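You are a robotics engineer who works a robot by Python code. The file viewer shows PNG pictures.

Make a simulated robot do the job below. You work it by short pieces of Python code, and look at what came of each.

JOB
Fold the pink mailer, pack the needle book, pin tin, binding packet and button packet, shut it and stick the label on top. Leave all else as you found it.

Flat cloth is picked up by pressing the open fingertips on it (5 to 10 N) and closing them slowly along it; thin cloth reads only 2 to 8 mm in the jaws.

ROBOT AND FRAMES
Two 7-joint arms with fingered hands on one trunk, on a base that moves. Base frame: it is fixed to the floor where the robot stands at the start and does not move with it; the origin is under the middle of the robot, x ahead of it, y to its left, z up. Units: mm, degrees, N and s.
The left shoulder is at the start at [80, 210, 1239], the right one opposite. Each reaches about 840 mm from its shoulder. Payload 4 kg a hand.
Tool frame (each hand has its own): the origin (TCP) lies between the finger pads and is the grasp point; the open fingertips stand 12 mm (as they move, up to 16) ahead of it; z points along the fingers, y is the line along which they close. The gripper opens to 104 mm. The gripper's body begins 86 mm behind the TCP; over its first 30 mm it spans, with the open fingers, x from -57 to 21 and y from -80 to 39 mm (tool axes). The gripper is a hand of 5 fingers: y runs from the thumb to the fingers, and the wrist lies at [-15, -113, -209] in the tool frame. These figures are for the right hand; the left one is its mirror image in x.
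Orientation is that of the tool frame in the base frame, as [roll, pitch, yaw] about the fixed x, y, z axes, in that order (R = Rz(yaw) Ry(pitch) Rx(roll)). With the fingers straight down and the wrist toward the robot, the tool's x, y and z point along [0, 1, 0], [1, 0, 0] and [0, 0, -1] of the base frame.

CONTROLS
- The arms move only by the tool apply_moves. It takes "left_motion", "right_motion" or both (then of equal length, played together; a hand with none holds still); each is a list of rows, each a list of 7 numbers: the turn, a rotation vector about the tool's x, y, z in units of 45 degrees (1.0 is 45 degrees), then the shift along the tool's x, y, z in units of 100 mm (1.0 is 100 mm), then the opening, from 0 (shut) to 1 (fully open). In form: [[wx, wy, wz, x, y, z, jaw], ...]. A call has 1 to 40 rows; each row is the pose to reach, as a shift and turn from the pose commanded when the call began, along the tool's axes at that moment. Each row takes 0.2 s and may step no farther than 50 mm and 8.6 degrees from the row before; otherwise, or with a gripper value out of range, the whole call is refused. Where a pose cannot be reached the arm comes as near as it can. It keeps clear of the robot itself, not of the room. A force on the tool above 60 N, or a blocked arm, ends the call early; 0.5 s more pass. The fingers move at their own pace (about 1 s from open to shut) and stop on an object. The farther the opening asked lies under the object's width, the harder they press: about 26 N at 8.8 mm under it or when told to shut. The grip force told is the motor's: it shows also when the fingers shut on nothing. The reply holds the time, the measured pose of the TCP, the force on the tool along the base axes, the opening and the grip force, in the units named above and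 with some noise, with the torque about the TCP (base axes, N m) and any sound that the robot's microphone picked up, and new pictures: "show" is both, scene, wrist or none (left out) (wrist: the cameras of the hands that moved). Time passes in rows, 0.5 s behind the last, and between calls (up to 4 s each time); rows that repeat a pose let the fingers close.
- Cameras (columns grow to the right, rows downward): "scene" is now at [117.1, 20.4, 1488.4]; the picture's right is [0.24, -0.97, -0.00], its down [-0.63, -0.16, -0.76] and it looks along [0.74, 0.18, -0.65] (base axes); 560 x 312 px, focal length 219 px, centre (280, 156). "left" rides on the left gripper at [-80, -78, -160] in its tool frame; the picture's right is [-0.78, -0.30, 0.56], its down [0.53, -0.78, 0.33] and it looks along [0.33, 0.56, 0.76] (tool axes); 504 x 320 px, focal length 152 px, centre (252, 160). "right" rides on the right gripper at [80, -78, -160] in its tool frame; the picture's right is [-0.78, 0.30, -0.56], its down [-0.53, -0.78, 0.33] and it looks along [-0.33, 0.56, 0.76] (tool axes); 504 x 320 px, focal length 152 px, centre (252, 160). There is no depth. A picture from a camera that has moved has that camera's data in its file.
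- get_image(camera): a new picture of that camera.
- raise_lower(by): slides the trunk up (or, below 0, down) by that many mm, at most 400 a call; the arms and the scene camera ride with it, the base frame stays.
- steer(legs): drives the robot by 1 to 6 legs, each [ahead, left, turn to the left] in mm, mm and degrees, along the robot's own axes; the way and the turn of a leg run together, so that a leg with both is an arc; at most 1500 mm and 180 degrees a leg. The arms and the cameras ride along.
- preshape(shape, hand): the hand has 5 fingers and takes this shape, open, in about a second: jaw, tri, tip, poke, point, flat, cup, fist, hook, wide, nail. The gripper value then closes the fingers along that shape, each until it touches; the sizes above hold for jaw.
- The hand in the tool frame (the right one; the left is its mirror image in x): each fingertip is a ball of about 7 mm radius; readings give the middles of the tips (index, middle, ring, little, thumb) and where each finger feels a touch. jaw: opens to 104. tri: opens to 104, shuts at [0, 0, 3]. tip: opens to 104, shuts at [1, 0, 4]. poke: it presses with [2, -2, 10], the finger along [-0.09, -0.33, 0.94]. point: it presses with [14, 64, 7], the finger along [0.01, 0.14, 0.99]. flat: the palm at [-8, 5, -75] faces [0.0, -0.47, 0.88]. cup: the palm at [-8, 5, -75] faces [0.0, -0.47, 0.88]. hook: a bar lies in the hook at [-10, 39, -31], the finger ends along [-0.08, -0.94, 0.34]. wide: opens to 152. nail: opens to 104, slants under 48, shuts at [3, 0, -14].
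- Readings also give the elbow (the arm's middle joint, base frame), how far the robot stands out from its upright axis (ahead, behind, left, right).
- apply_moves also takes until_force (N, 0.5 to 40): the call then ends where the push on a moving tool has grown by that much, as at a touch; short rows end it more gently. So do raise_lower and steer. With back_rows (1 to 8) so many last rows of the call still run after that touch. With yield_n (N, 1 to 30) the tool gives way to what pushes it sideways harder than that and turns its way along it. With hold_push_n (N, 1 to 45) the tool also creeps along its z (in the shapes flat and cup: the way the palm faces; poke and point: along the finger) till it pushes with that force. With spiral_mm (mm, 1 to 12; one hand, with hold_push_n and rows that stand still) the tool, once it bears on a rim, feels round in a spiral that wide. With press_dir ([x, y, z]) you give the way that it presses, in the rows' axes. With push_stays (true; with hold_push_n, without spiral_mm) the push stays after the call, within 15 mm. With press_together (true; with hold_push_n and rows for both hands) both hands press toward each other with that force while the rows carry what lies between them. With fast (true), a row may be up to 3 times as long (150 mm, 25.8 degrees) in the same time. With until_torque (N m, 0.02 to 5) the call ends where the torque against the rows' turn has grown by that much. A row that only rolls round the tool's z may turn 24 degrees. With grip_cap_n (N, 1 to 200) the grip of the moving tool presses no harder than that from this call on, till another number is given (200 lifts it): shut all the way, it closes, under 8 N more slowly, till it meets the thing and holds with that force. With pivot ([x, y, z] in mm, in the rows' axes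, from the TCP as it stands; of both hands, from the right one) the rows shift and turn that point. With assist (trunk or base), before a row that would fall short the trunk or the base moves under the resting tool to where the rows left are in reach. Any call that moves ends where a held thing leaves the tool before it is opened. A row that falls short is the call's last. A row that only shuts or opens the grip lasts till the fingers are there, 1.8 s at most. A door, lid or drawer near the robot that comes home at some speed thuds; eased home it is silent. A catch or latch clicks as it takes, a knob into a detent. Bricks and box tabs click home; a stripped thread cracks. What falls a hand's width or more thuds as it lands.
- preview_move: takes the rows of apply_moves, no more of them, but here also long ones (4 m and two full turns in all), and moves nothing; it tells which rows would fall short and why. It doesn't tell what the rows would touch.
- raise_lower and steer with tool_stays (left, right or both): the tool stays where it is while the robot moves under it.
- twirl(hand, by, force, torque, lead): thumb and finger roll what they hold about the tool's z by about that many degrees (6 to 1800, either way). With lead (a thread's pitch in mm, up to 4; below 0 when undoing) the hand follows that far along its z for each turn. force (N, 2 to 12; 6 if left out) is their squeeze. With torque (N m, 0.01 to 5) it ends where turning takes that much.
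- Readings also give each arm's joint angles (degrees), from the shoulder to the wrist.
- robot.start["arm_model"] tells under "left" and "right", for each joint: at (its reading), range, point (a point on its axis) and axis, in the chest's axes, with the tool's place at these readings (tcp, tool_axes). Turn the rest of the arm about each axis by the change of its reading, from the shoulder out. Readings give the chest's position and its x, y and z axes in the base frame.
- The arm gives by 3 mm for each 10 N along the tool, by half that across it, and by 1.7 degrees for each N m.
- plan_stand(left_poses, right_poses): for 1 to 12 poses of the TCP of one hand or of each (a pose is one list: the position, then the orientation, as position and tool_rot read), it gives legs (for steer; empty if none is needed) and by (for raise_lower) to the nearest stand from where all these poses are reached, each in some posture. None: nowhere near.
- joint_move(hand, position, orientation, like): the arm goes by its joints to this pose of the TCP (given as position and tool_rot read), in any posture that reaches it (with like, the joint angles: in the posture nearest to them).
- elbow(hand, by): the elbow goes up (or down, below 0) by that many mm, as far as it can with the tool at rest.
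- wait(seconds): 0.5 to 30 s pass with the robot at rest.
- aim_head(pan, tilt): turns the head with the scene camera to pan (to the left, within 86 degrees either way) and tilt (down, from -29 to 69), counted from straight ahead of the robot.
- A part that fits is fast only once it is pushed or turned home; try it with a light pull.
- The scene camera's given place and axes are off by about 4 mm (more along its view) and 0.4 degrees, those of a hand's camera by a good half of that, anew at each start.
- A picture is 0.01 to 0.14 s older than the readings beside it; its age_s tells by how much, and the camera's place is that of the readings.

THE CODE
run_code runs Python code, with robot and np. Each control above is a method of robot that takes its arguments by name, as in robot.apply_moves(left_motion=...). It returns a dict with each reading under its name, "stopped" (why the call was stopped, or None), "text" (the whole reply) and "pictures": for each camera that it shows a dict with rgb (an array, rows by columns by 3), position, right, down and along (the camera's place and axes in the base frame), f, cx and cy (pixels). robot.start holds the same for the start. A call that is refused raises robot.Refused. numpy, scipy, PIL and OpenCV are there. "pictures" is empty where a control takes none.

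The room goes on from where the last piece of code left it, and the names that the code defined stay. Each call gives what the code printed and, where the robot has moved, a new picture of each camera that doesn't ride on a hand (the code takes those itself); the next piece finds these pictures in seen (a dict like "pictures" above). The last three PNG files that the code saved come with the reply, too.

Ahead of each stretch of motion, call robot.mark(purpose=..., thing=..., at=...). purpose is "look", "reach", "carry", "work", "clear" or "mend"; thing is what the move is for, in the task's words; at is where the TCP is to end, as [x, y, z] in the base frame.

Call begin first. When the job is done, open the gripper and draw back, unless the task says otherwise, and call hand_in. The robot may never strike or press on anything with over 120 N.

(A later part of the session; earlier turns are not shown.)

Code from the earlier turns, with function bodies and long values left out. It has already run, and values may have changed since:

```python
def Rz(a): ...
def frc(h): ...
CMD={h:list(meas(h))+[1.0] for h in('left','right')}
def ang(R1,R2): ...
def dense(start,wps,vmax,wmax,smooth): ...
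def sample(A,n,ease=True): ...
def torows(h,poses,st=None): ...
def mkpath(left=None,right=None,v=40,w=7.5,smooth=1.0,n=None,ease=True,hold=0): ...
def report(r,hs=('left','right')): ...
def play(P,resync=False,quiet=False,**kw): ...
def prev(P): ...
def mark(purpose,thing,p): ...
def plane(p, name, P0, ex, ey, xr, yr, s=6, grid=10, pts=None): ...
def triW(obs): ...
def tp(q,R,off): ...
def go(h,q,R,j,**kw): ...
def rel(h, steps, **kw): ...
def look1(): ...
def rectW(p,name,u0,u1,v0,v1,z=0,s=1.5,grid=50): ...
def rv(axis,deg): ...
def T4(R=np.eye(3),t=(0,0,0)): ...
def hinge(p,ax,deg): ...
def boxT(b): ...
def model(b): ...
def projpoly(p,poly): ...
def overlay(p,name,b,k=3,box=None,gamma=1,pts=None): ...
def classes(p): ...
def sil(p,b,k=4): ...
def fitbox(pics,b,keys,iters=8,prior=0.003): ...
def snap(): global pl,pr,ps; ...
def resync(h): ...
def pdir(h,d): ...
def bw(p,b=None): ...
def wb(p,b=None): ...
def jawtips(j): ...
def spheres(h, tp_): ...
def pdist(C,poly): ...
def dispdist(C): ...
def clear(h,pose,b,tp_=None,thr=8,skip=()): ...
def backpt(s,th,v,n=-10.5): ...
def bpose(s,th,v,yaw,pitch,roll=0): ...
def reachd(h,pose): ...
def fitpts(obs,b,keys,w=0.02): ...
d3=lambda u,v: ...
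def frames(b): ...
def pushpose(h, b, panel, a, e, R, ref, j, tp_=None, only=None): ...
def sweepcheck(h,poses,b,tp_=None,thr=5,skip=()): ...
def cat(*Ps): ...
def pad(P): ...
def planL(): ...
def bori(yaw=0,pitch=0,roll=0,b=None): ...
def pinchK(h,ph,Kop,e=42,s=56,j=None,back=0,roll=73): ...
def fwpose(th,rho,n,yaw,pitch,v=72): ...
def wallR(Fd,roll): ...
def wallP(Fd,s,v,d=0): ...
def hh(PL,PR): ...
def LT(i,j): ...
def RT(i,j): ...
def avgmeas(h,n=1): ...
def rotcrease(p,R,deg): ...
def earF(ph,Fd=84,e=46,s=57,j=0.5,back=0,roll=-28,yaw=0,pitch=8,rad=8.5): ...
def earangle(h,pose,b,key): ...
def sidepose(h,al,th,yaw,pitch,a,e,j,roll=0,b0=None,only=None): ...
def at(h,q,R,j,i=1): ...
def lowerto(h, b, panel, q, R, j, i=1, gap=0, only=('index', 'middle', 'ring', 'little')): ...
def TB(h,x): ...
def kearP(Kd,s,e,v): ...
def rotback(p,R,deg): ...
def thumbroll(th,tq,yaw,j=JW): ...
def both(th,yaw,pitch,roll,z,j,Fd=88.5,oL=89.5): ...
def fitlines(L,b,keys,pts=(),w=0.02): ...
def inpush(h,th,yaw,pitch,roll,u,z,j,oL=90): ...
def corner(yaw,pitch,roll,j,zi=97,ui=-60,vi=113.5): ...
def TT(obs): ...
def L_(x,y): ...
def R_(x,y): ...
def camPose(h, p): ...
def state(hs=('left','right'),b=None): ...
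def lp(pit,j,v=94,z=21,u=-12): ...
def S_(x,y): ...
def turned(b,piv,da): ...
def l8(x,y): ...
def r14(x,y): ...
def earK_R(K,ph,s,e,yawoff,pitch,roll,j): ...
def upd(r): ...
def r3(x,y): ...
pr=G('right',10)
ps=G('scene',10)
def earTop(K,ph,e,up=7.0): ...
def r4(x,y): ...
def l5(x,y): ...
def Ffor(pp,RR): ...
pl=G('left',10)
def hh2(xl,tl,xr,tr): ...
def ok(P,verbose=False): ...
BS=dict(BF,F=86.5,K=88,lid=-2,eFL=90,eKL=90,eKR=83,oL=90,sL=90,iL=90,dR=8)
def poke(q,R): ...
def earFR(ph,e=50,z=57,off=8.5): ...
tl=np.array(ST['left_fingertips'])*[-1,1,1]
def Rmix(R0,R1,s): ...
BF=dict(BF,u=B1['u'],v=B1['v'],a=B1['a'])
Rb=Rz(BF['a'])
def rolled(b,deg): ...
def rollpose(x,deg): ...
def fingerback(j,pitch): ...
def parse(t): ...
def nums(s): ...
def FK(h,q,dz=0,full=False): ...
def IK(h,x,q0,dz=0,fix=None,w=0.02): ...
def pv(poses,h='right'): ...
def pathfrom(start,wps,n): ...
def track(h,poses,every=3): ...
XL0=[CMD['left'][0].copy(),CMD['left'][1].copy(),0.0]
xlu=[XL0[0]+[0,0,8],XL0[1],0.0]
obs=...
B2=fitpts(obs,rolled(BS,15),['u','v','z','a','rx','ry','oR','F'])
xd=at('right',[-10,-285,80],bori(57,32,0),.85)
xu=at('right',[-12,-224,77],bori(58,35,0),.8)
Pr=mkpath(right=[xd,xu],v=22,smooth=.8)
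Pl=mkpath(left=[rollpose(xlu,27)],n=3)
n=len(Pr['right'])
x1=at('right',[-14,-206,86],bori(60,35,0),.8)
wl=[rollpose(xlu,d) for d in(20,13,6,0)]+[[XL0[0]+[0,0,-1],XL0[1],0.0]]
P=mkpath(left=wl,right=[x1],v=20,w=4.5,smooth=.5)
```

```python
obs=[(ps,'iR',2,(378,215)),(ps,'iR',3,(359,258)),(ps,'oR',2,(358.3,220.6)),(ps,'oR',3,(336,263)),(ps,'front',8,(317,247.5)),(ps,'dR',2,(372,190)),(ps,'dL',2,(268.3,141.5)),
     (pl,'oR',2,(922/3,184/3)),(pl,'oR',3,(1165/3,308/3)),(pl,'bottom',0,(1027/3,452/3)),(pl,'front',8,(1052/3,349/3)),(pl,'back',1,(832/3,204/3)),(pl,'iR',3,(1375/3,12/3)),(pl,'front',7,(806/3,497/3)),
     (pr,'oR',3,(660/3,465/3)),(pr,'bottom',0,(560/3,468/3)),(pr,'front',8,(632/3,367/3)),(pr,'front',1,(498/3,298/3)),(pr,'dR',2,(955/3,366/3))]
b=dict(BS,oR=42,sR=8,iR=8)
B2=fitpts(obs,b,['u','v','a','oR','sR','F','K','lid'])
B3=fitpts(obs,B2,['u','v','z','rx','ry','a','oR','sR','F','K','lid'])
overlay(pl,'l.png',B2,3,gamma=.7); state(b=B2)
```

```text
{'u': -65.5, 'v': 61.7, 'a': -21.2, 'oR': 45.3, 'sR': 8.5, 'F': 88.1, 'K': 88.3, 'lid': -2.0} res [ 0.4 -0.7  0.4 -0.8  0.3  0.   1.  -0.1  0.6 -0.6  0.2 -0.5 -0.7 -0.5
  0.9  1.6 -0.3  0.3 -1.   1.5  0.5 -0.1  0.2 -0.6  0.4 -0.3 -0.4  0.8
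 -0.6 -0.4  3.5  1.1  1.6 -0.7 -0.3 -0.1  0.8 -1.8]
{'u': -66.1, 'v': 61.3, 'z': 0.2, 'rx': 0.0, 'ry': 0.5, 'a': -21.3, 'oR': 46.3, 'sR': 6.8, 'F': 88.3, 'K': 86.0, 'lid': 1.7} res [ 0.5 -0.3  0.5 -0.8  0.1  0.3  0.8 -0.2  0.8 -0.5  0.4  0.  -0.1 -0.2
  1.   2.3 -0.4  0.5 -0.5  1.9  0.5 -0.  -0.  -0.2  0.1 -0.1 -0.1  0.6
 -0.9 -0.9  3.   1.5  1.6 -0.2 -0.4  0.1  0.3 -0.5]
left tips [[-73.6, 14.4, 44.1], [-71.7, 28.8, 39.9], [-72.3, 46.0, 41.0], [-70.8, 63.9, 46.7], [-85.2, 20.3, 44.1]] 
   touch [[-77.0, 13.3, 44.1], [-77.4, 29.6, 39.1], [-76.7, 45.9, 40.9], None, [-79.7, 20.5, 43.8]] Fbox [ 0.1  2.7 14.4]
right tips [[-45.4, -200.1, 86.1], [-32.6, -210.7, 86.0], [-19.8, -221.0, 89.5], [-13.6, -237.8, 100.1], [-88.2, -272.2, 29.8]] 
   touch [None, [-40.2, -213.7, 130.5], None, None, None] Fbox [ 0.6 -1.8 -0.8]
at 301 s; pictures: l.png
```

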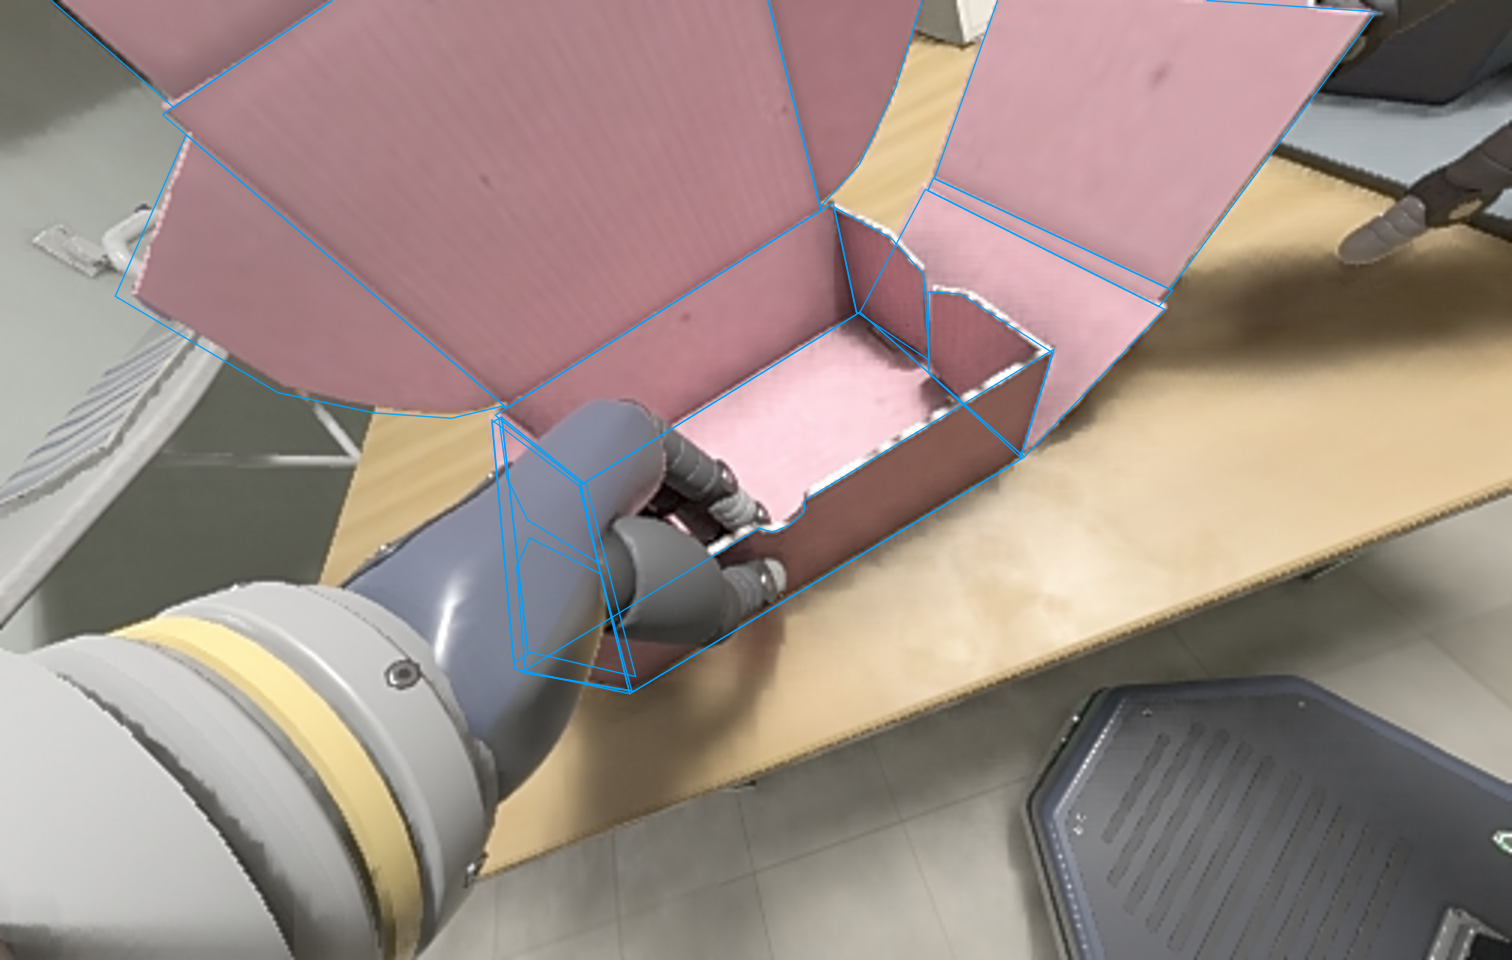

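```python
def setbox(b):
    global BF,Rb
    BS.update(u=b['u'],v=b['v'],a=b['a']); BF=dict(BF,u=b['u'],v=b['v'],a=b['a']); Rb=Rz(BF['a'])
setbox(B2); BS.update(F=88,K=88,lid=-2)
def foldposes(L):
    o=[]
    for al,th,yaw,pi,a,e,j in L:
        x,b=sidepose('right',al,th,yaw,pi,a,e,j,b0=BS,only=('index','middle','ring','little')); o.append(list(x))
        print(al,th,wb(x[0],BF).round(),TB('right',x)[[0,1,4]].round().tolist(),{k:v for k,v in clear('right',x,b,thr=10,skip=('eFR','eKR')).items() if v<10},hh2(CMD['left'],tl,x,jawtips(j))[0])
    return o
w1=foldposes([(58,26,62,31,-28,38,.78),(74,42,71,24,-24,36,.7),(88,60,80,18,-20,38,.62),(90,80,86,15,-17,41,.56)])
P=mkpath(right=w1,v=18,w=5,smooth=.8); print(len(P['right']))
if ok(P):
    mark('work','right side wall of the pink mailer',w1[-1][0])
    r=play(P); state(); snap(); b=dict(BS,oR=90,sR=40,iR=40,eKR=90)
    overlay(ps,'s.png',b,5,(230,100,450,312))
    overlay(pr,'r.png',b,3,gamma=.7); overlay(pl,'l.png',b,3,gamma=.7)
```

```text
58 26 [ -58. -212.   88.] [[-44.0, -173.0, 109.0], [-28.0, -180.0, 109.0], [-77.0, -247.0, 61.0]] {'index>iR': 4, 'indextip>iR': 0, 'middle>iR': 9, 'middletip>iR': 7} 181
74 42 [ -48. -169.  106.] [[-40.0, -128.0, 120.0], [-24.0, -133.0, 120.0], [-61.0, -205.0, 86.0]] {'indextip>iR': 0, 'middletip>iR': 4} 139
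88 60 [ -38. -125.  103.] [[-37.0, -87.0, 112.0], [-20.0, -89.0, 112.0], [-44.0, -161.0, 89.0]] {'indextip>iR': 0, 'middletip>iR': 1, 'ringtip>iR': 6} 97
90 80 [ -30. -109.   93.] [[-34.0, -73.0, 98.0], [-17.0, -74.0, 98.0], [-33.0, -143.0, 81.0]] {'indextip>iR': 0, 'middletip>iR': 0, 'ringtip>iR': 4} 82
10
t 303.4 stopped: None
  left p [-132.1  109.4   47.4] err [-0.5  2.   6.9] aerr 0.5 F [ 1.   1.7 13.9] T [-0.08 -0.02 -0.06] w 0.0 g 26.1 q [ 52.  19. -54. 104.  43. -81. -13.] elb [-466.  271.  101.]
  right p [-133.3  -28.4   94.2] err [-0.   0.3  0.2] aerr 0.2 F [-0.9 -1.5  2.6] T [ 0.11 -0.04 -0.01] w 57.5 g 0.0 q [ -6.  18.  -2. 103.  42. -87. -46.] elb [-432. -218.   93.]
  > left_touch: [[-4.8, 2.5, 3.5], [10.1, 1.2, 3.8], [26.6, -1.4, -1.7], -, [-0.5, -1.1, 2.4]]
  > right_touch: [-, [-7.5, 34.4, 10.3], -, -, -]
  > right joints allow a turn about the tool's z of: [250.0, -170.0]
left tips [[-73.5, 14.4, 43.7], [-72.0, 28.5, 39.4], [-72.1, 46.0, 40.6], [-70.6, 64.0, 46.3], [-85.5, 19.7, 44.1]] 
   touch [[-77.5, 14.6, 43.9], [-76.7, 28.8, 39.6], [-77.0, 46.4, 40.3], None, [-80.5, 19.4, 43.7]] Fbox [ 0.3  1.9 13.9]
right tips [[-33.9, -69.7, 98.4], [-17.1, -75.0, 99.7], [-0.9, -74.7, 102.8], [13.3, -79.6, 113.0], [-33.4, -142.6, 80.3]] 
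   touch [None, [-20.6, -73.3, 91.6], None, None, None] Fbox [-0.3 -1.7  2.6]
at 303 s; pictures: scene, s.png, r.png, l.png
```

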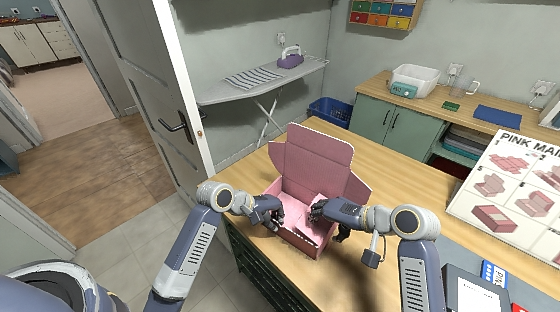

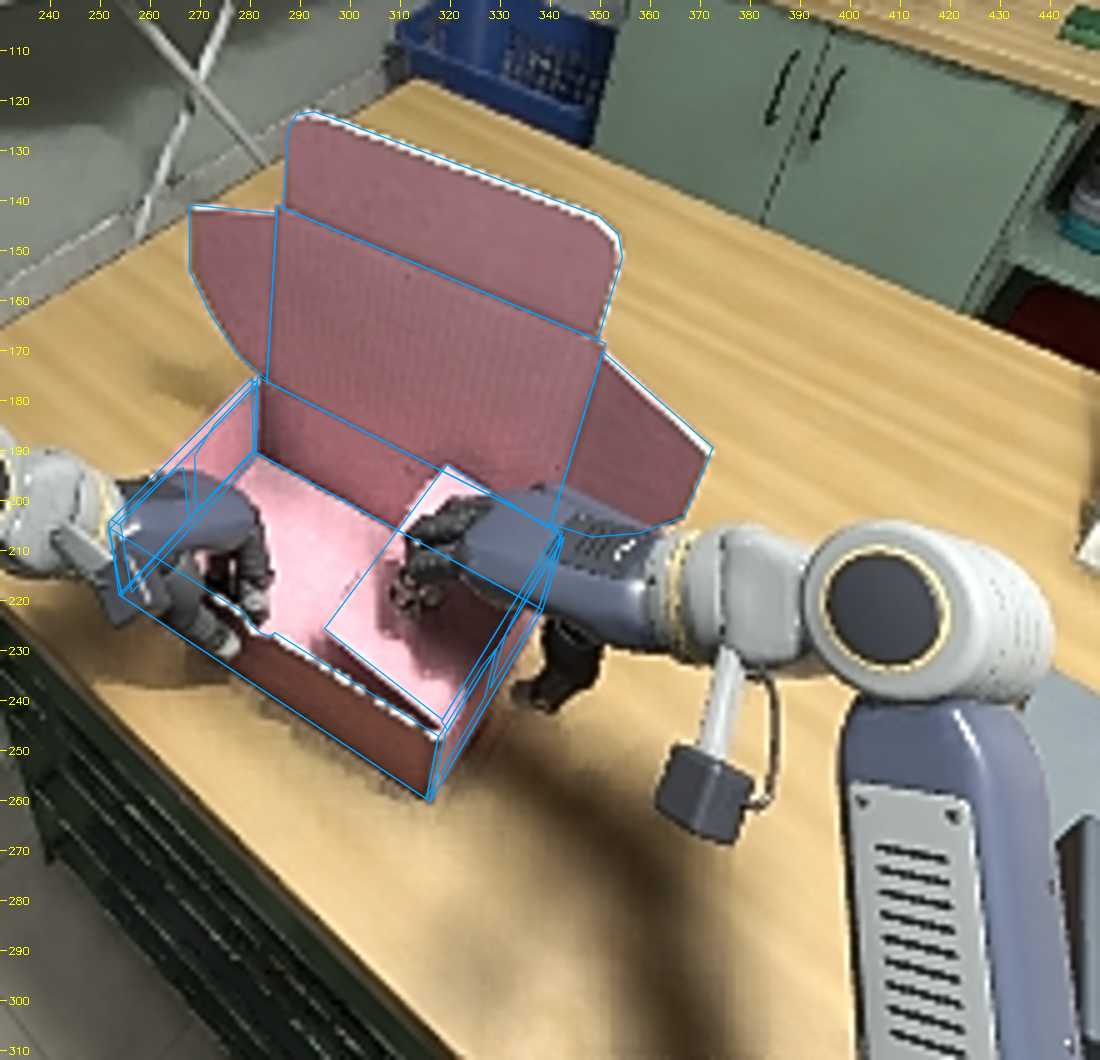

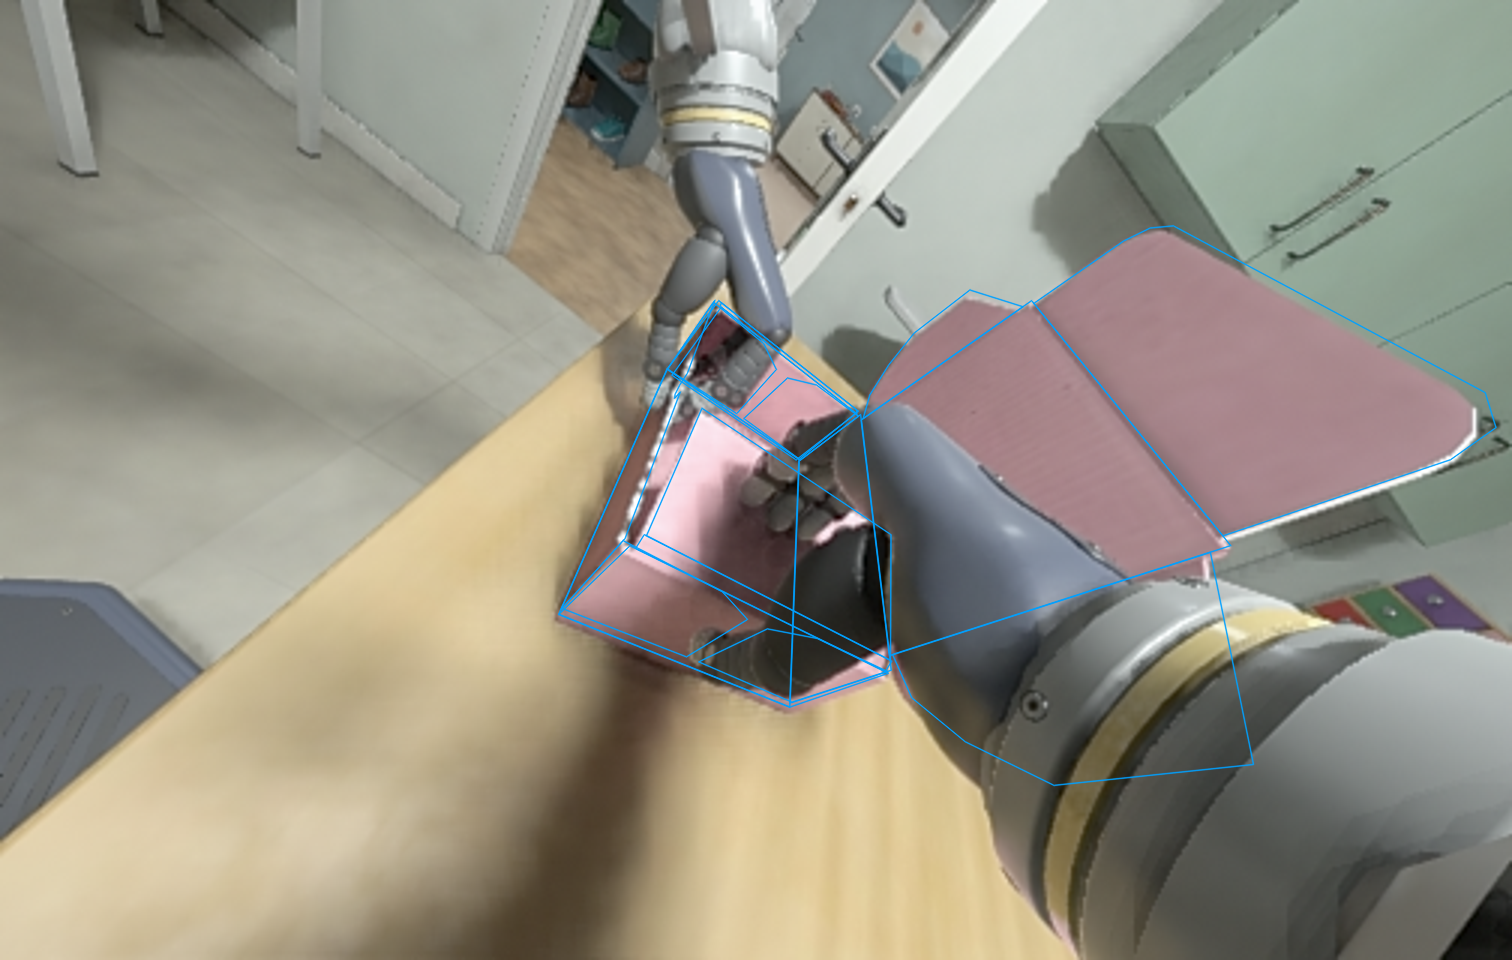

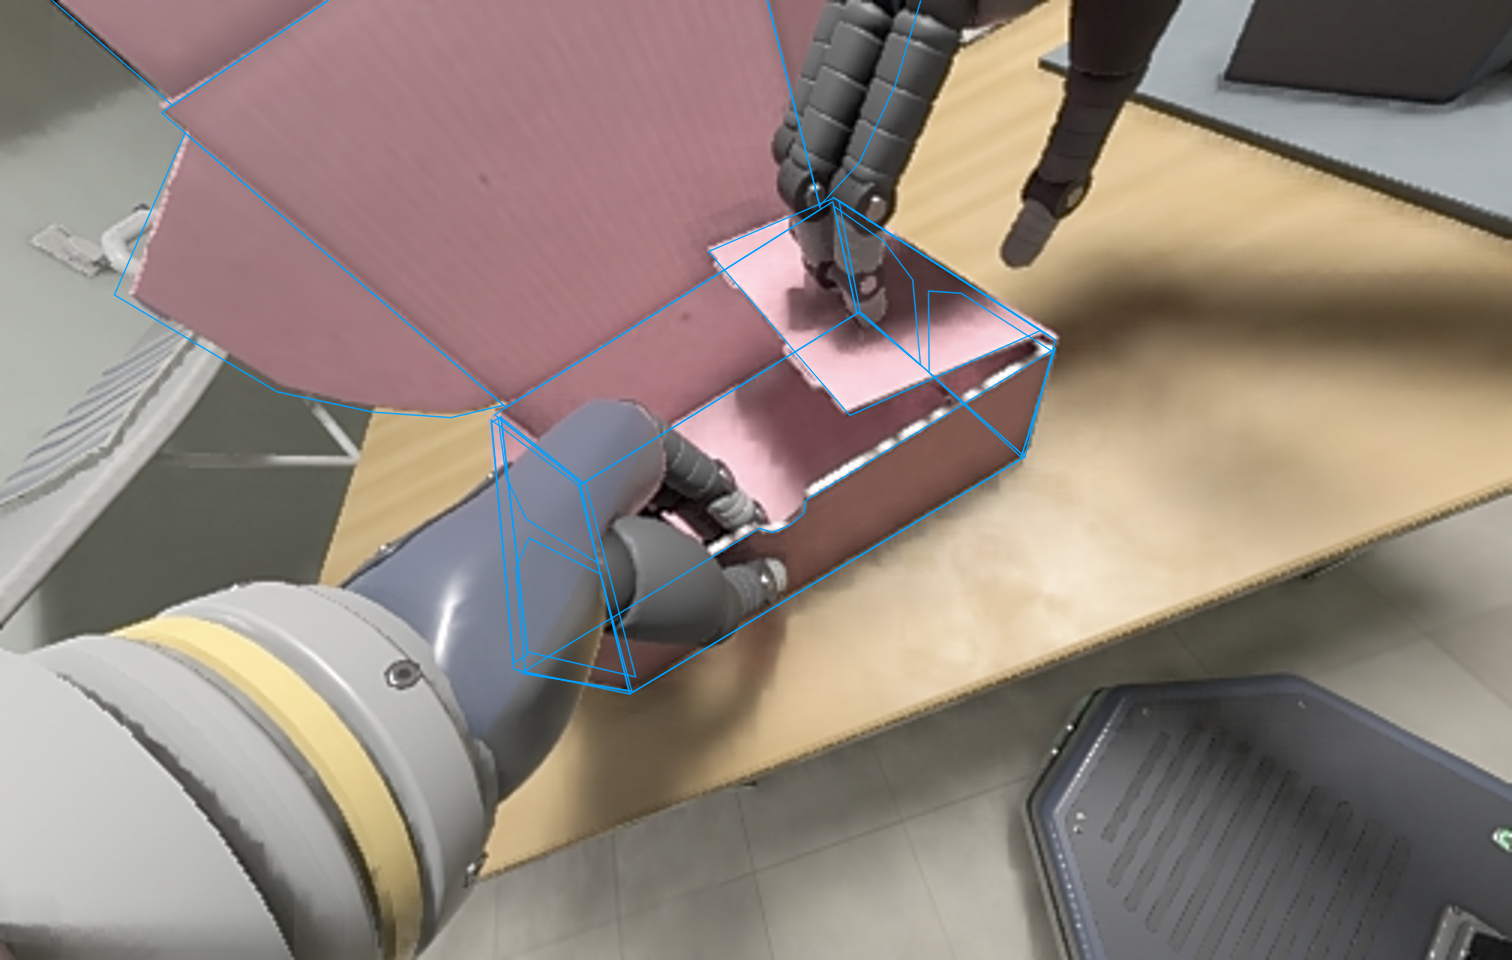

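```python
w2=foldposes([(90,98,89,11,-14,43,.51),(90,116,90,6,-11,45,.45),(90,135,90,3,-8,48,.38),(90,152,90,1,-5,50,.29)])
P=mkpath(right=w2,v=12,w=5,smooth=.8); print(len(P['right']))
if ok(P):
    mark('work','right inner wall of the pink mailer',w2[-1][0])
    r=play(P); state(); snap(); b=dict(BS,oR=90,sR=76,iR=76,eKR=90)
    overlay(pr,'r.png',b,3,gamma=.7); overlay(pl,'l.png',b,6,(230,30,400,190),gamma=.7)
```

```text
90 98 [ -26. -102.   82.] [[-31.0, -69.0, 85.0], [-14.0, -68.0, 84.0], [-26.0, -135.0, 73.0]] {'thumbtip>oR': 8, 'thumbtip>sR': 9, 'indextip>iR': 0, 'middletip>iR': 0, 'ringtip>iR': 4} 75
90 116 [-22. -98.  70.] [[-28.0, -68.0, 69.0], [-11.0, -68.0, 69.0], [-22.0, -129.0, 64.0]] {'thumbtip>oR': 2, 'thumbtip>sR': 8, 'indextip>iR': 0, 'middletip>iR': 0, 'ringtip>iR': 3} 70
90 135 [-19. -98.  55.] [[-25.0, -72.0, 53.0], [-8.0, -71.0, 53.0], [-19.0, -126.0, 51.0]] {'thumb>oR': 8, 'thumbtip>oR': -1, 'thumb>sR': 9, 'indextip>iR': 0, 'middletip>iR': 0, 'ringtip>iR': 3} 70
90 152 [ -16. -102.   43.] [[-22.0, -80.0, 40.0], [-5.0, -80.0, 40.0], [-16.0, -125.0, 40.0]] {'thumb>oR': 8, 'thumbtip>oR': -2, 'indextip>iR': 0, 'middletip>iR': 0, 'ringtip>iR': 3} 75
6
t 305.1 stopped: None
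  left p [-131.6  110.1   47.3] err [0.  2.7 6.8] aerr 0.6 F [ 1.8  5.2 13.5] T [-0.05 -0.04  0.07] w 0.0 g 26.1 q [ 52.  19. -54. 104.  43. -81. -13.] elb [-463.  271.   99.]
  right p [-117.4  -31.9   47.7] err [-0.1 -4.   2.9] aerr 0.3 F [ -3.8 -10.5   9.9] T [-0.01  0.02 -0.02] w 29.2 g 9.0 q [ -8.  25.  -6.  91.  32. -91. -46.] elb [-400. -216.  106.]
  > left_touch: [[-5.7, 2.8, 3.9], [9.9, 0.6, 3.9], [25.6, -3.2, -2.2], -, [0.3, -1.5, 2.3]]
  > right_touch: [[6.5, 10.9, 2.9], [-10.8, 11.8, 4.3], -, -, [1.4, -9.8, 0.6]]
  > right joints allow a turn about the tool's z of: [230.0, -150.0]
left tips [[-73.7, 15.1, 43.8], [-71.7, 28.9, 40.9], [-72.0, 47.8, 41.8], [-70.3, 64.8, 46.3], [-84.9, 19.2, 42.8]] 
   touch [[-77.1, 14.4, 43.7], [-77.1, 29.6, 39.4], [-78.6, 46.7, 40.9], None, [-80.5, 21.2, 43.4]] Fbox [-0.2  5.5 13.5]
right tips [[-20.7, -89.6, 44.3], [-3.8, -87.7, 45.2], [13.8, -86.5, 46.4], [27.3, -83.8, 58.7], [-15.4, -120.8, 44.9]] 
   touch [[-21.1, -95.1, 43.4], [-3.8, -94.2, 42.0], None, None, [-16.0, -115.8, 45.5]] Fbox [  0.2 -11.2   9.9]
at 305 s; pictures: scene, r.png, l.png
```

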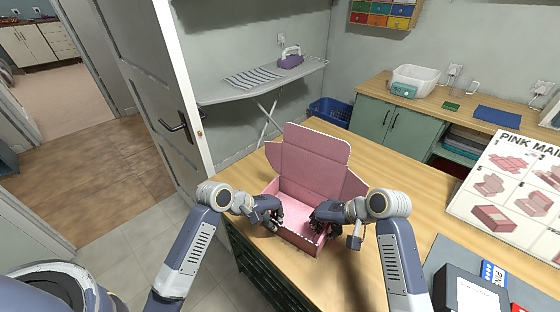

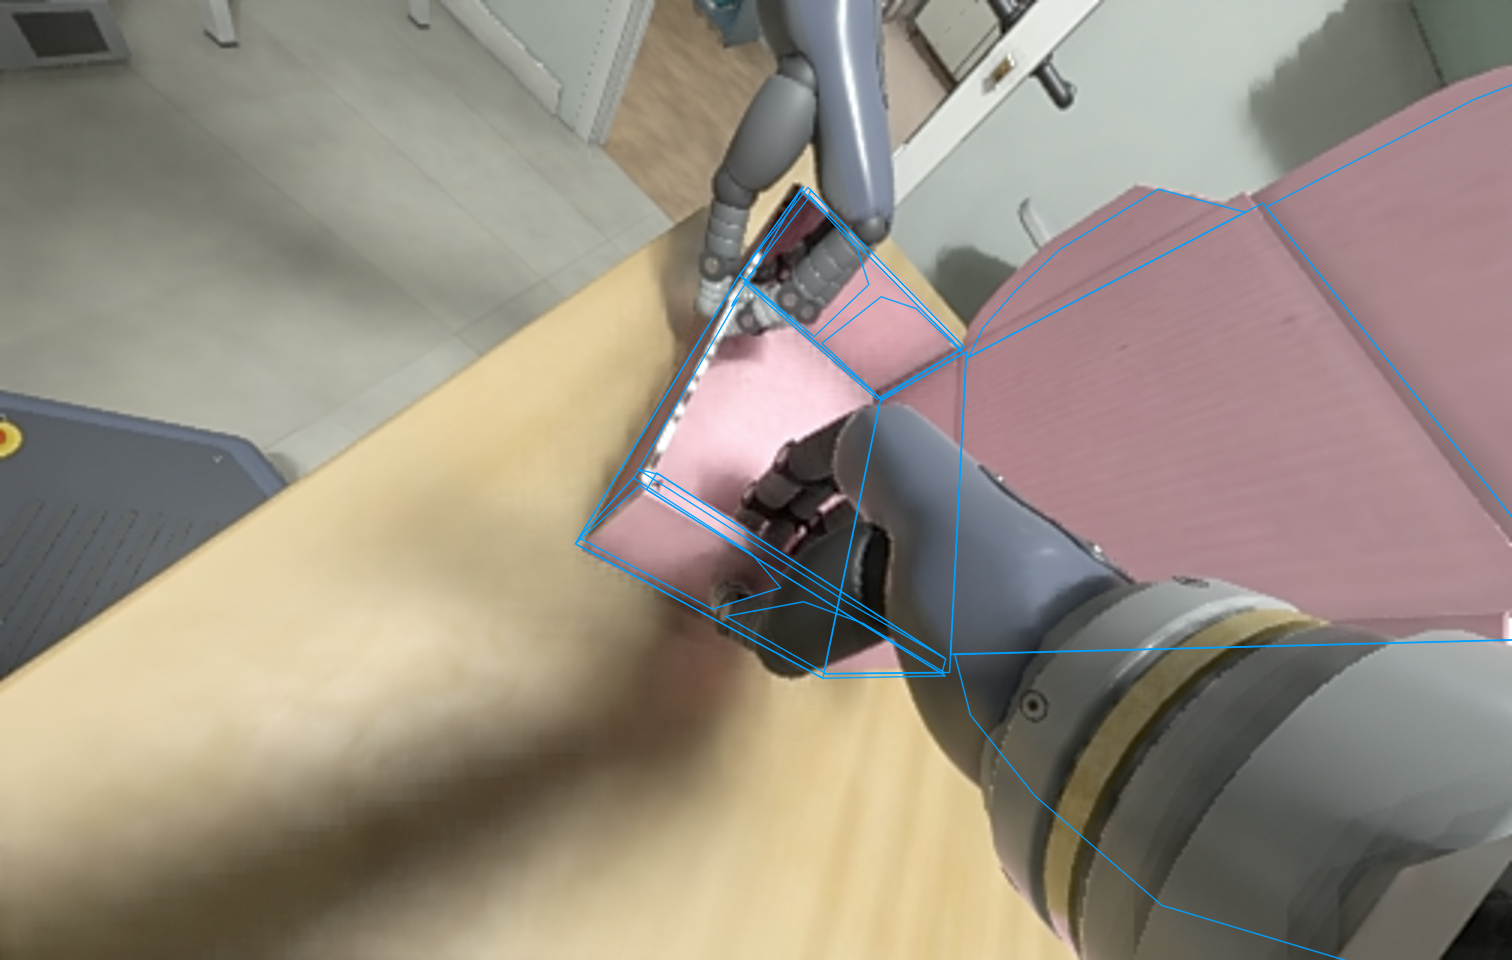

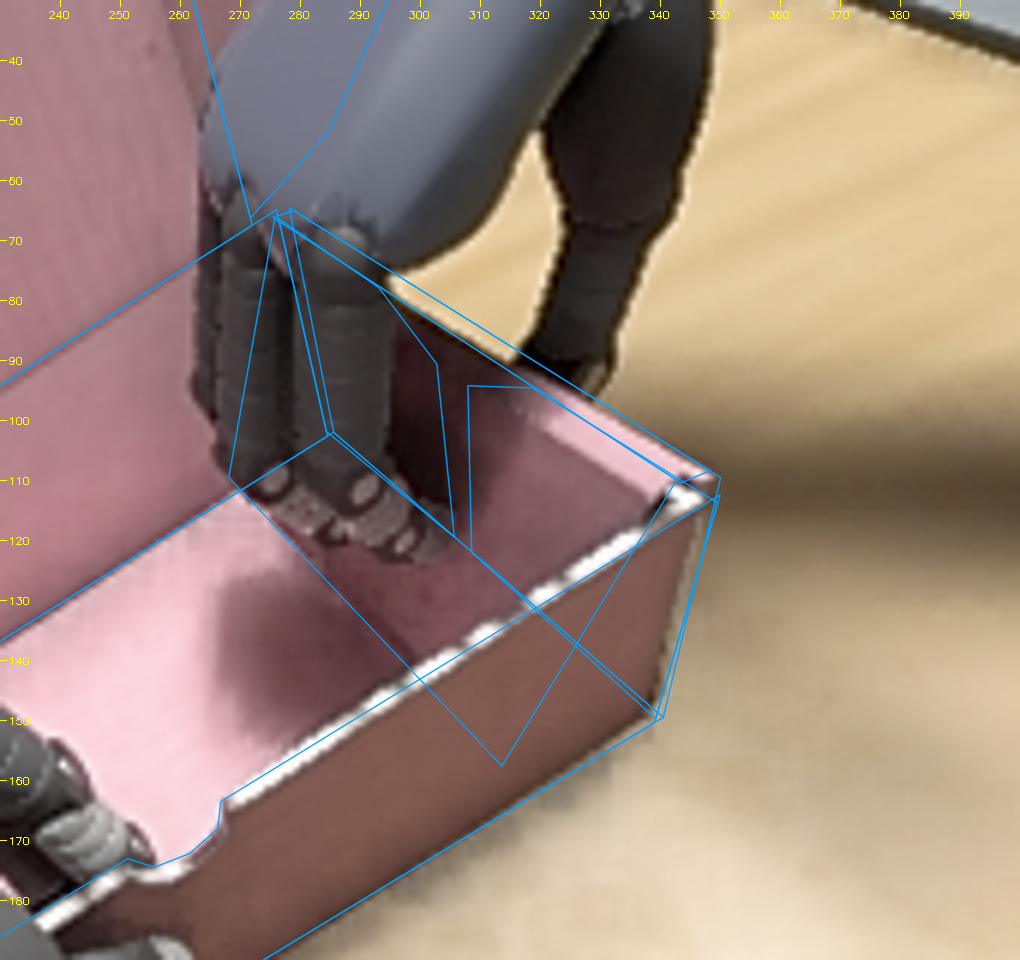

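```python
R90=bori(90,0,0)
w3=[[bw([-15,-108,43],BF),R90,.27],[bw([-13,-109,32],BF),R90,.2],[bw([-12,-110.5,26],BF),R90,0.0]]
P=mkpath(right=w3,v=6,smooth=.4,ease=False,hold=3); print(len(P['right']))
if ok(P):
    mark('work','right inner wall of the pink mailer',w3[-1][0])
    r=play(P); state(); snap(); b=dict(BS,oR=90,sR=90,iR=90,eKR=90)
    overlay(pr,'r.png',b,3,gamma=.7); overlay(pl,'l.png',None,6,(230,30,400,190),gamma=.7)
```

```text
7
t 306.8 stopped: None
  left p [-131.4  110.8   46. ] err [0.2 3.4 5.5] aerr 0.9 F [4.  5.7 9.7] T [ 0.04 -0.02  0.01] w 0.0 g 26.0 q [ 52.  19. -54. 103.  43. -80. -13.] elb [-467.  271.   97.]
  right p [-116.8  -32.9   38.4] err [-0.2  4.1 10.9] aerr 0.8 F [-6.5  0.4 25.1] T [ 0.14 -0.1   0.22] w 25.9 g 25.9 q [ -7.  24.  -6.  90.  33. -90. -48.] elb [-401. -215.  102.]
  > left_mean force: [0.15, 6.06, 9.21]
  > left_touch: [[-6.8, 2.8, 4.1], [9.2, 0.8, 3.7], [26.3, -2.0, -2.3], -, [-1.5, 0.1, 2.2]]
  > right_mean force: [-4.41, -3.99, 24.36]
  > right_touch: [[5.3, 13.6, 4.4], [-12.3, 14.6, 5.9], [-27.6, 15.2, 0.1], -, [2.5, -9.8, 0.5]]
  > right joints allow a turn about the tool's z of: [230.0, -150.0]
left tips [[-73.4, 14.8, 43.1], [-73.1, 29.9, 38.6], [-72.6, 47.8, 39.3], [-70.5, 65.5, 45.2], [-84.4, 19.3, 42.4]] 
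   touch [[-77.3, 14.0, 42.5], [-77.0, 29.6, 38.5], [-77.5, 47.9, 39.6], None, [-79.2, 19.9, 42.8]] Fbox [1.7 6.7 9.7]
right tips [[-19.8, -88.7, 34.1], [-2.9, -88.2, 35.3], [13.1, -88.0, 36.6], [28.2, -88.1, 49.6], [-14.7, -120.5, 35.4]] 
   touch [[-19.1, -93.1, 32.6], [-1.5, -92.0, 31.2], [13.8, -91.3, 37.1], None, [-16.1, -116.6, 36.3]] Fbox [-6.2 -2.  25.1]
at 307 s; pictures: scene, r.png, l.png
```

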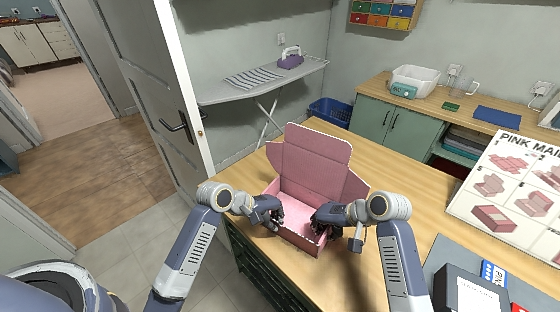

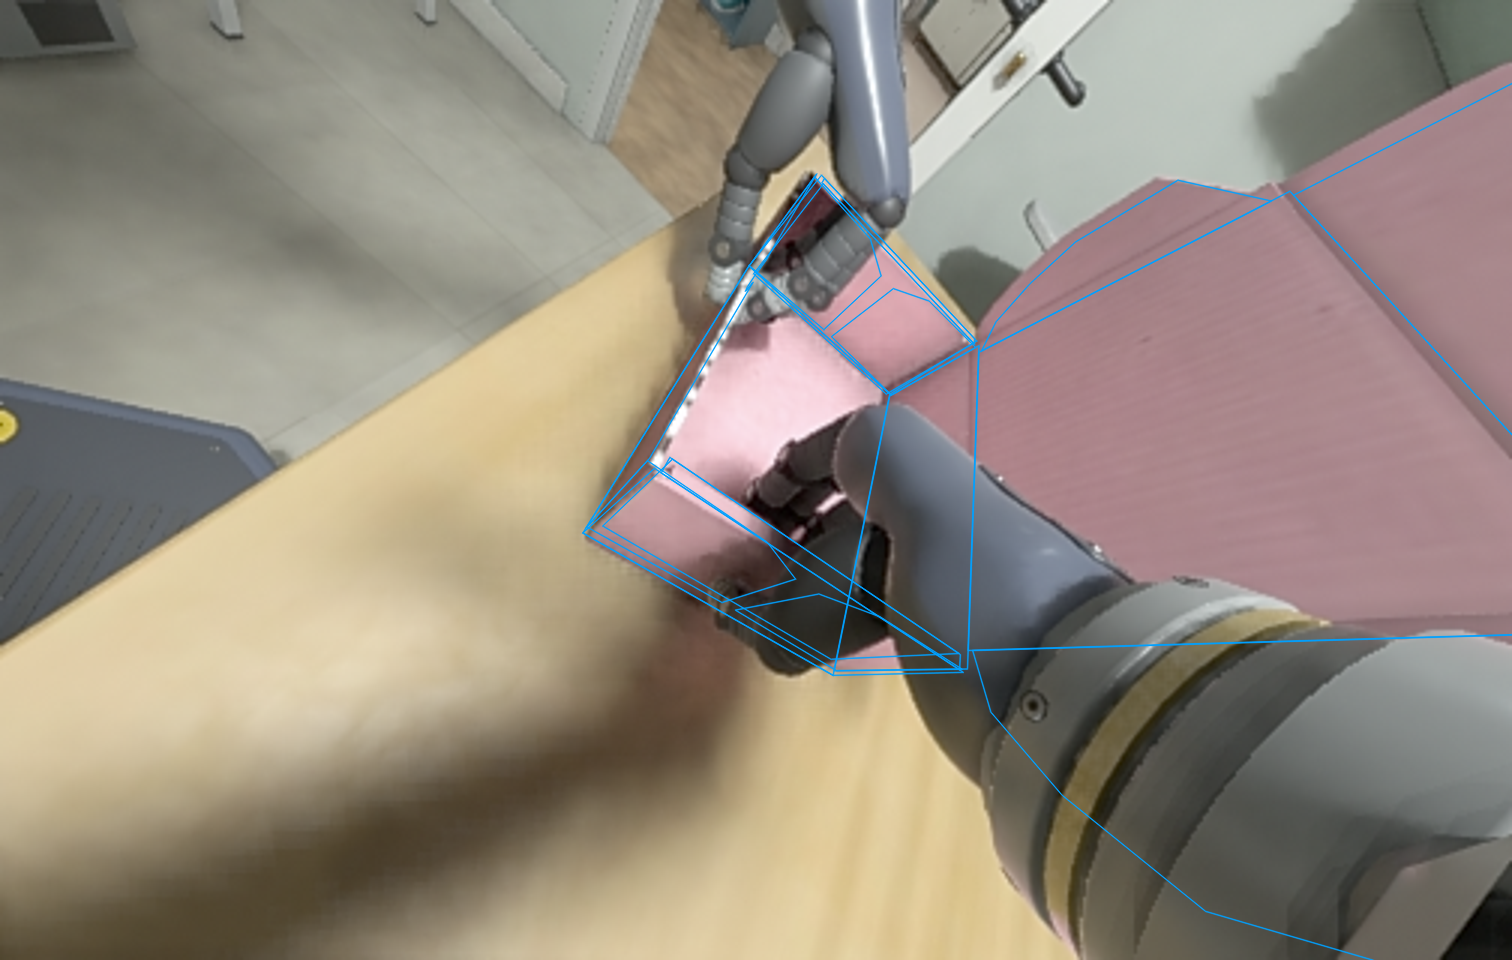

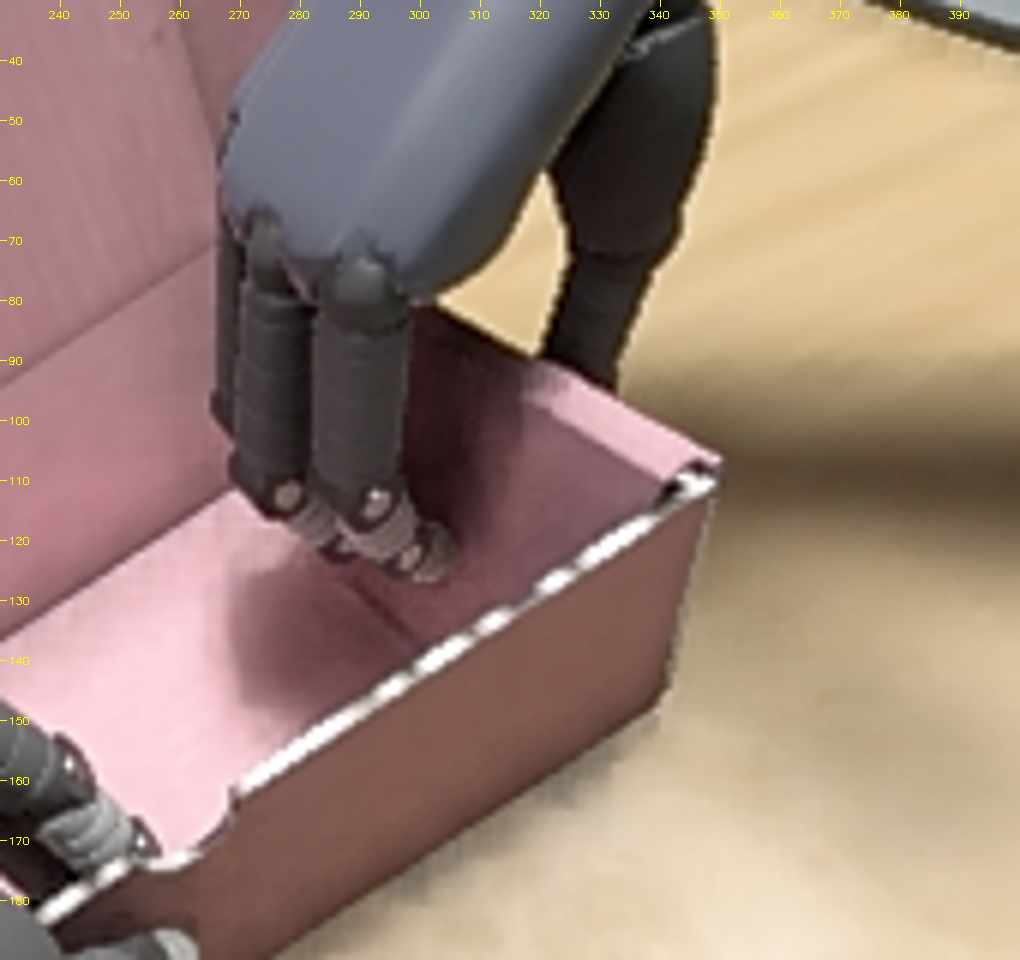

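```python
w4=[[bw([-13,-108,38],BF),bori(90,2,0),0.0],[bw([-13,-109,44],BF),bori(90,6,0),0.0]]
P=mkpath(right=w4,v=7,w=3,smooth=.3,ease=False,hold=3); print(len(P['right']))
if ok(P):
    r=play(P); state(); snap()
    overlay(pl,'l.png',None,6,(230,30,400,190),gamma=.7)
```

```text
7
t 308.7 stopped: None
  left p [-130.6  110.6   45.7] err [1.  3.2 5.2] aerr 0.7 F [ 0.2  5.5 10.9] T [ 0.05 -0.02  0.13] w 0.0 g 26.1 q [ 52.  19. -54. 104.  43. -81. -13.] elb [-467.  271.   97.]
  right p [-117.4  -38.1   43.1] err [-0.4 -2.8 -2.4] aerr 0.6 F [-1.7 -8.3 -0.2] T [-0.09 -0.01  0.08] w 15.4 g 25.9 q [ -6.  22.  -4.  92.  37. -88. -51.] elb [-412. -218.  101.]
  > left_mean force: [-3.19, 4.23, 10.05]
  > left_touch: [[-8.4, 3.3, 4.6], [10.0, -0.5, 3.4], [26.1, -4.4, -2.8], -, [-0.9, -1.4, 2.0]]
  > right_mean force: [1.79, -4.25, -0.06]
  > right_touch: [[4.7, 7.2, 1.6], [-11.6, 7.0, 2.2], -, [-42.6, 10.1, -11.6], [1.8, -4.2, 0.8]]
  > right joints allow a turn about the tool's z of: [240.0, -150.0]
left tips [[-72.8, 13.1, 42.9], [-72.0, 31.1, 38.2], [-72.1, 48.2, 40.1], [-69.6, 65.6, 44.9], [-84.9, 20.4, 42.6]] 
   touch [[-76.3, 12.4, 42.1], [-77.4, 30.8, 38.2], [-79.0, 48.3, 39.8], None, [-79.9, 20.9, 42.5]] Fbox [-1.8  5.2 10.9]
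right tips [[-18.0, -100.5, 40.5], [-0.9, -98.6, 41.3], [15.3, -96.8, 43.4], [30.3, -97.8, 55.4], [-13.3, -120.7, 39.4]] 
   touch [[-17.1, -104.5, 40.7], [-0.8, -104.6, 40.0], None, [30.2, -102.8, 54.0], [-14.2, -115.9, 40.4]] Fbox [ 1.4 -8.4 -0.2]
at 309 s; pictures: scene, l.png
```

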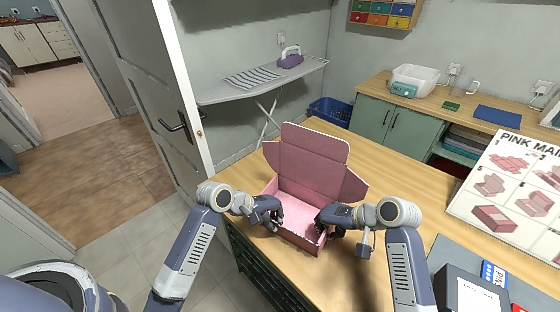

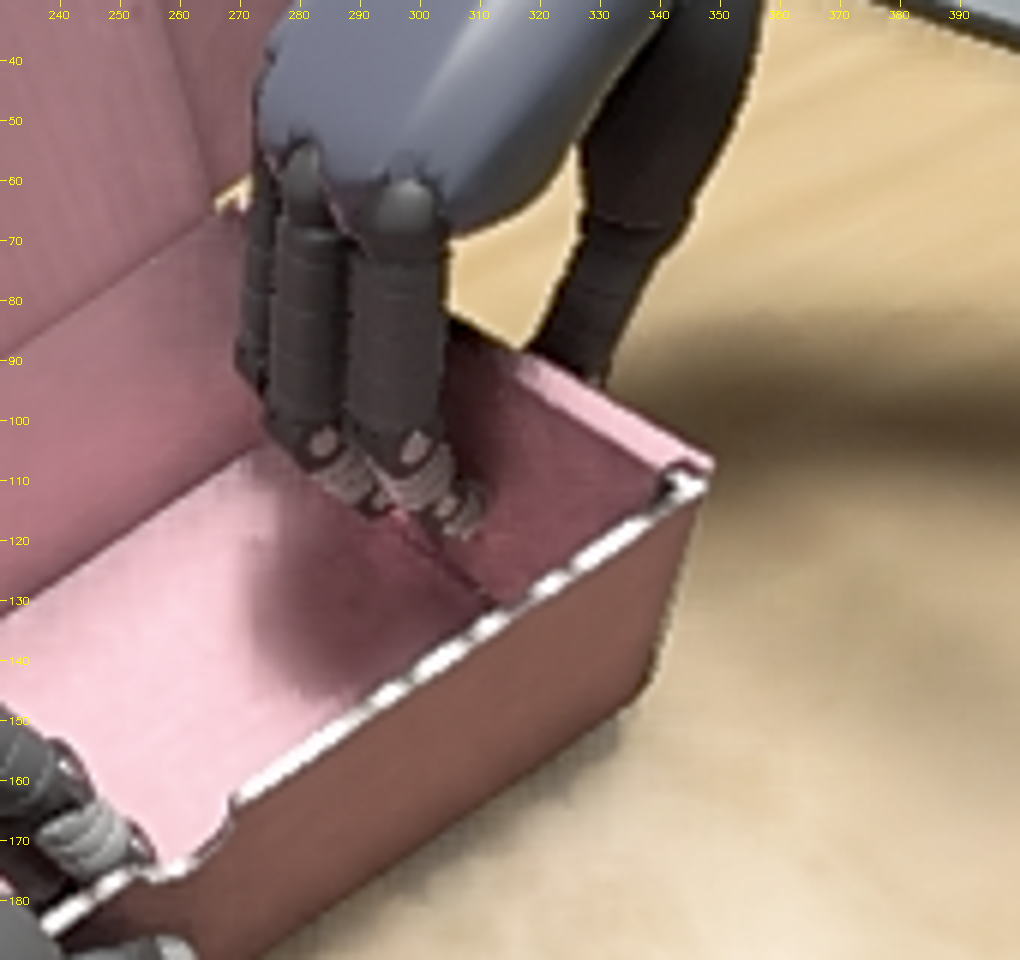

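```python
w5=[[bw([-13,-113,42],BF),bori(90,6,0),0.0]]
P=mkpath(right=w5,n=1,hold=3)
r=play(P); state(); snap()
overlay(pl,'l.png',dict(BS,oR=90,sR=90,iR=90,eKR=90),3,gamma=.7);overlay(pr,'r.png',dict(BS,oR=90,sR=90,iR=90,eKR=90),3,gamma=.7)
```

```text
t 309.7 stopped: None
  left p [-130.8  110.5   45.8] err [0.8 3.1 5.3] aerr 0.6 F [ 0.5  4.1 11.6] T [0.01 0.02 0.08] w 0.0 g 25.8 q [ 52.  19. -54. 104.  43. -81. -13.] elb [-467.  271.   97.]
  right p [-117.7  -39.4   41.8] err [ 0.7 -0.5 -1.7] aerr 0.5 F [ 0.4 -1.9  0.4] T [-0.    0.06  0.18] w 11.4 g 25.7 q [ -6.  22.  -4.  92.  37. -88. -51.] elb [-416. -221.  104.]
  > left_mean force: [-2.6, 3.41, 10.41]
  > left_touch: [[-7.2, 2.3, 4.0], [9.6, 0.8, 3.0], [26.3, -3.0, -2.4], -, [-1.3, -0.5, 2.0]]
  > right_mean force: [2.51, -1.13, 0.07]
  > right_touch: [[4.0, 6.0, 1.9], [-11.7, 7.2, 2.4], [-28.2, 8.1, -1.3], [-42.8, 10.5, -12.1], [0.7, -3.6, 1.0]]
  > right joints allow a turn about the tool's z of: [240.0, -150.0]
left tips [[-72.1, 13.5, 42.2], [-72.5, 30.6, 37.8], [-72.2, 48.0, 40.1], [-69.7, 65.5, 44.9], [-84.7, 20.8, 42.3]] 
   touch [[-77.3, 13.7, 42.5], [-76.3, 30.2, 38.9], [-77.7, 48.1, 39.5], None, [-79.2, 20.2, 42.7]] Fbox [-1.   4.  11.6]
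right tips [[-17.6, -102.5, 38.2], [-1.0, -101.0, 38.4], [15.8, -98.6, 42.8], [30.5, -99.0, 54.2], [-13.4, -121.4, 38.1]] 
   touch [[-16.2, -107.0, 39.0], [-0.5, -105.7, 38.6], [16.0, -105.0, 42.3], [30.6, -103.6, 53.3], [-12.8, -116.6, 38.9]] Fbox [ 1.1 -1.6  0.4]
at 310 s; pictures: scene, l.png, r.png
```

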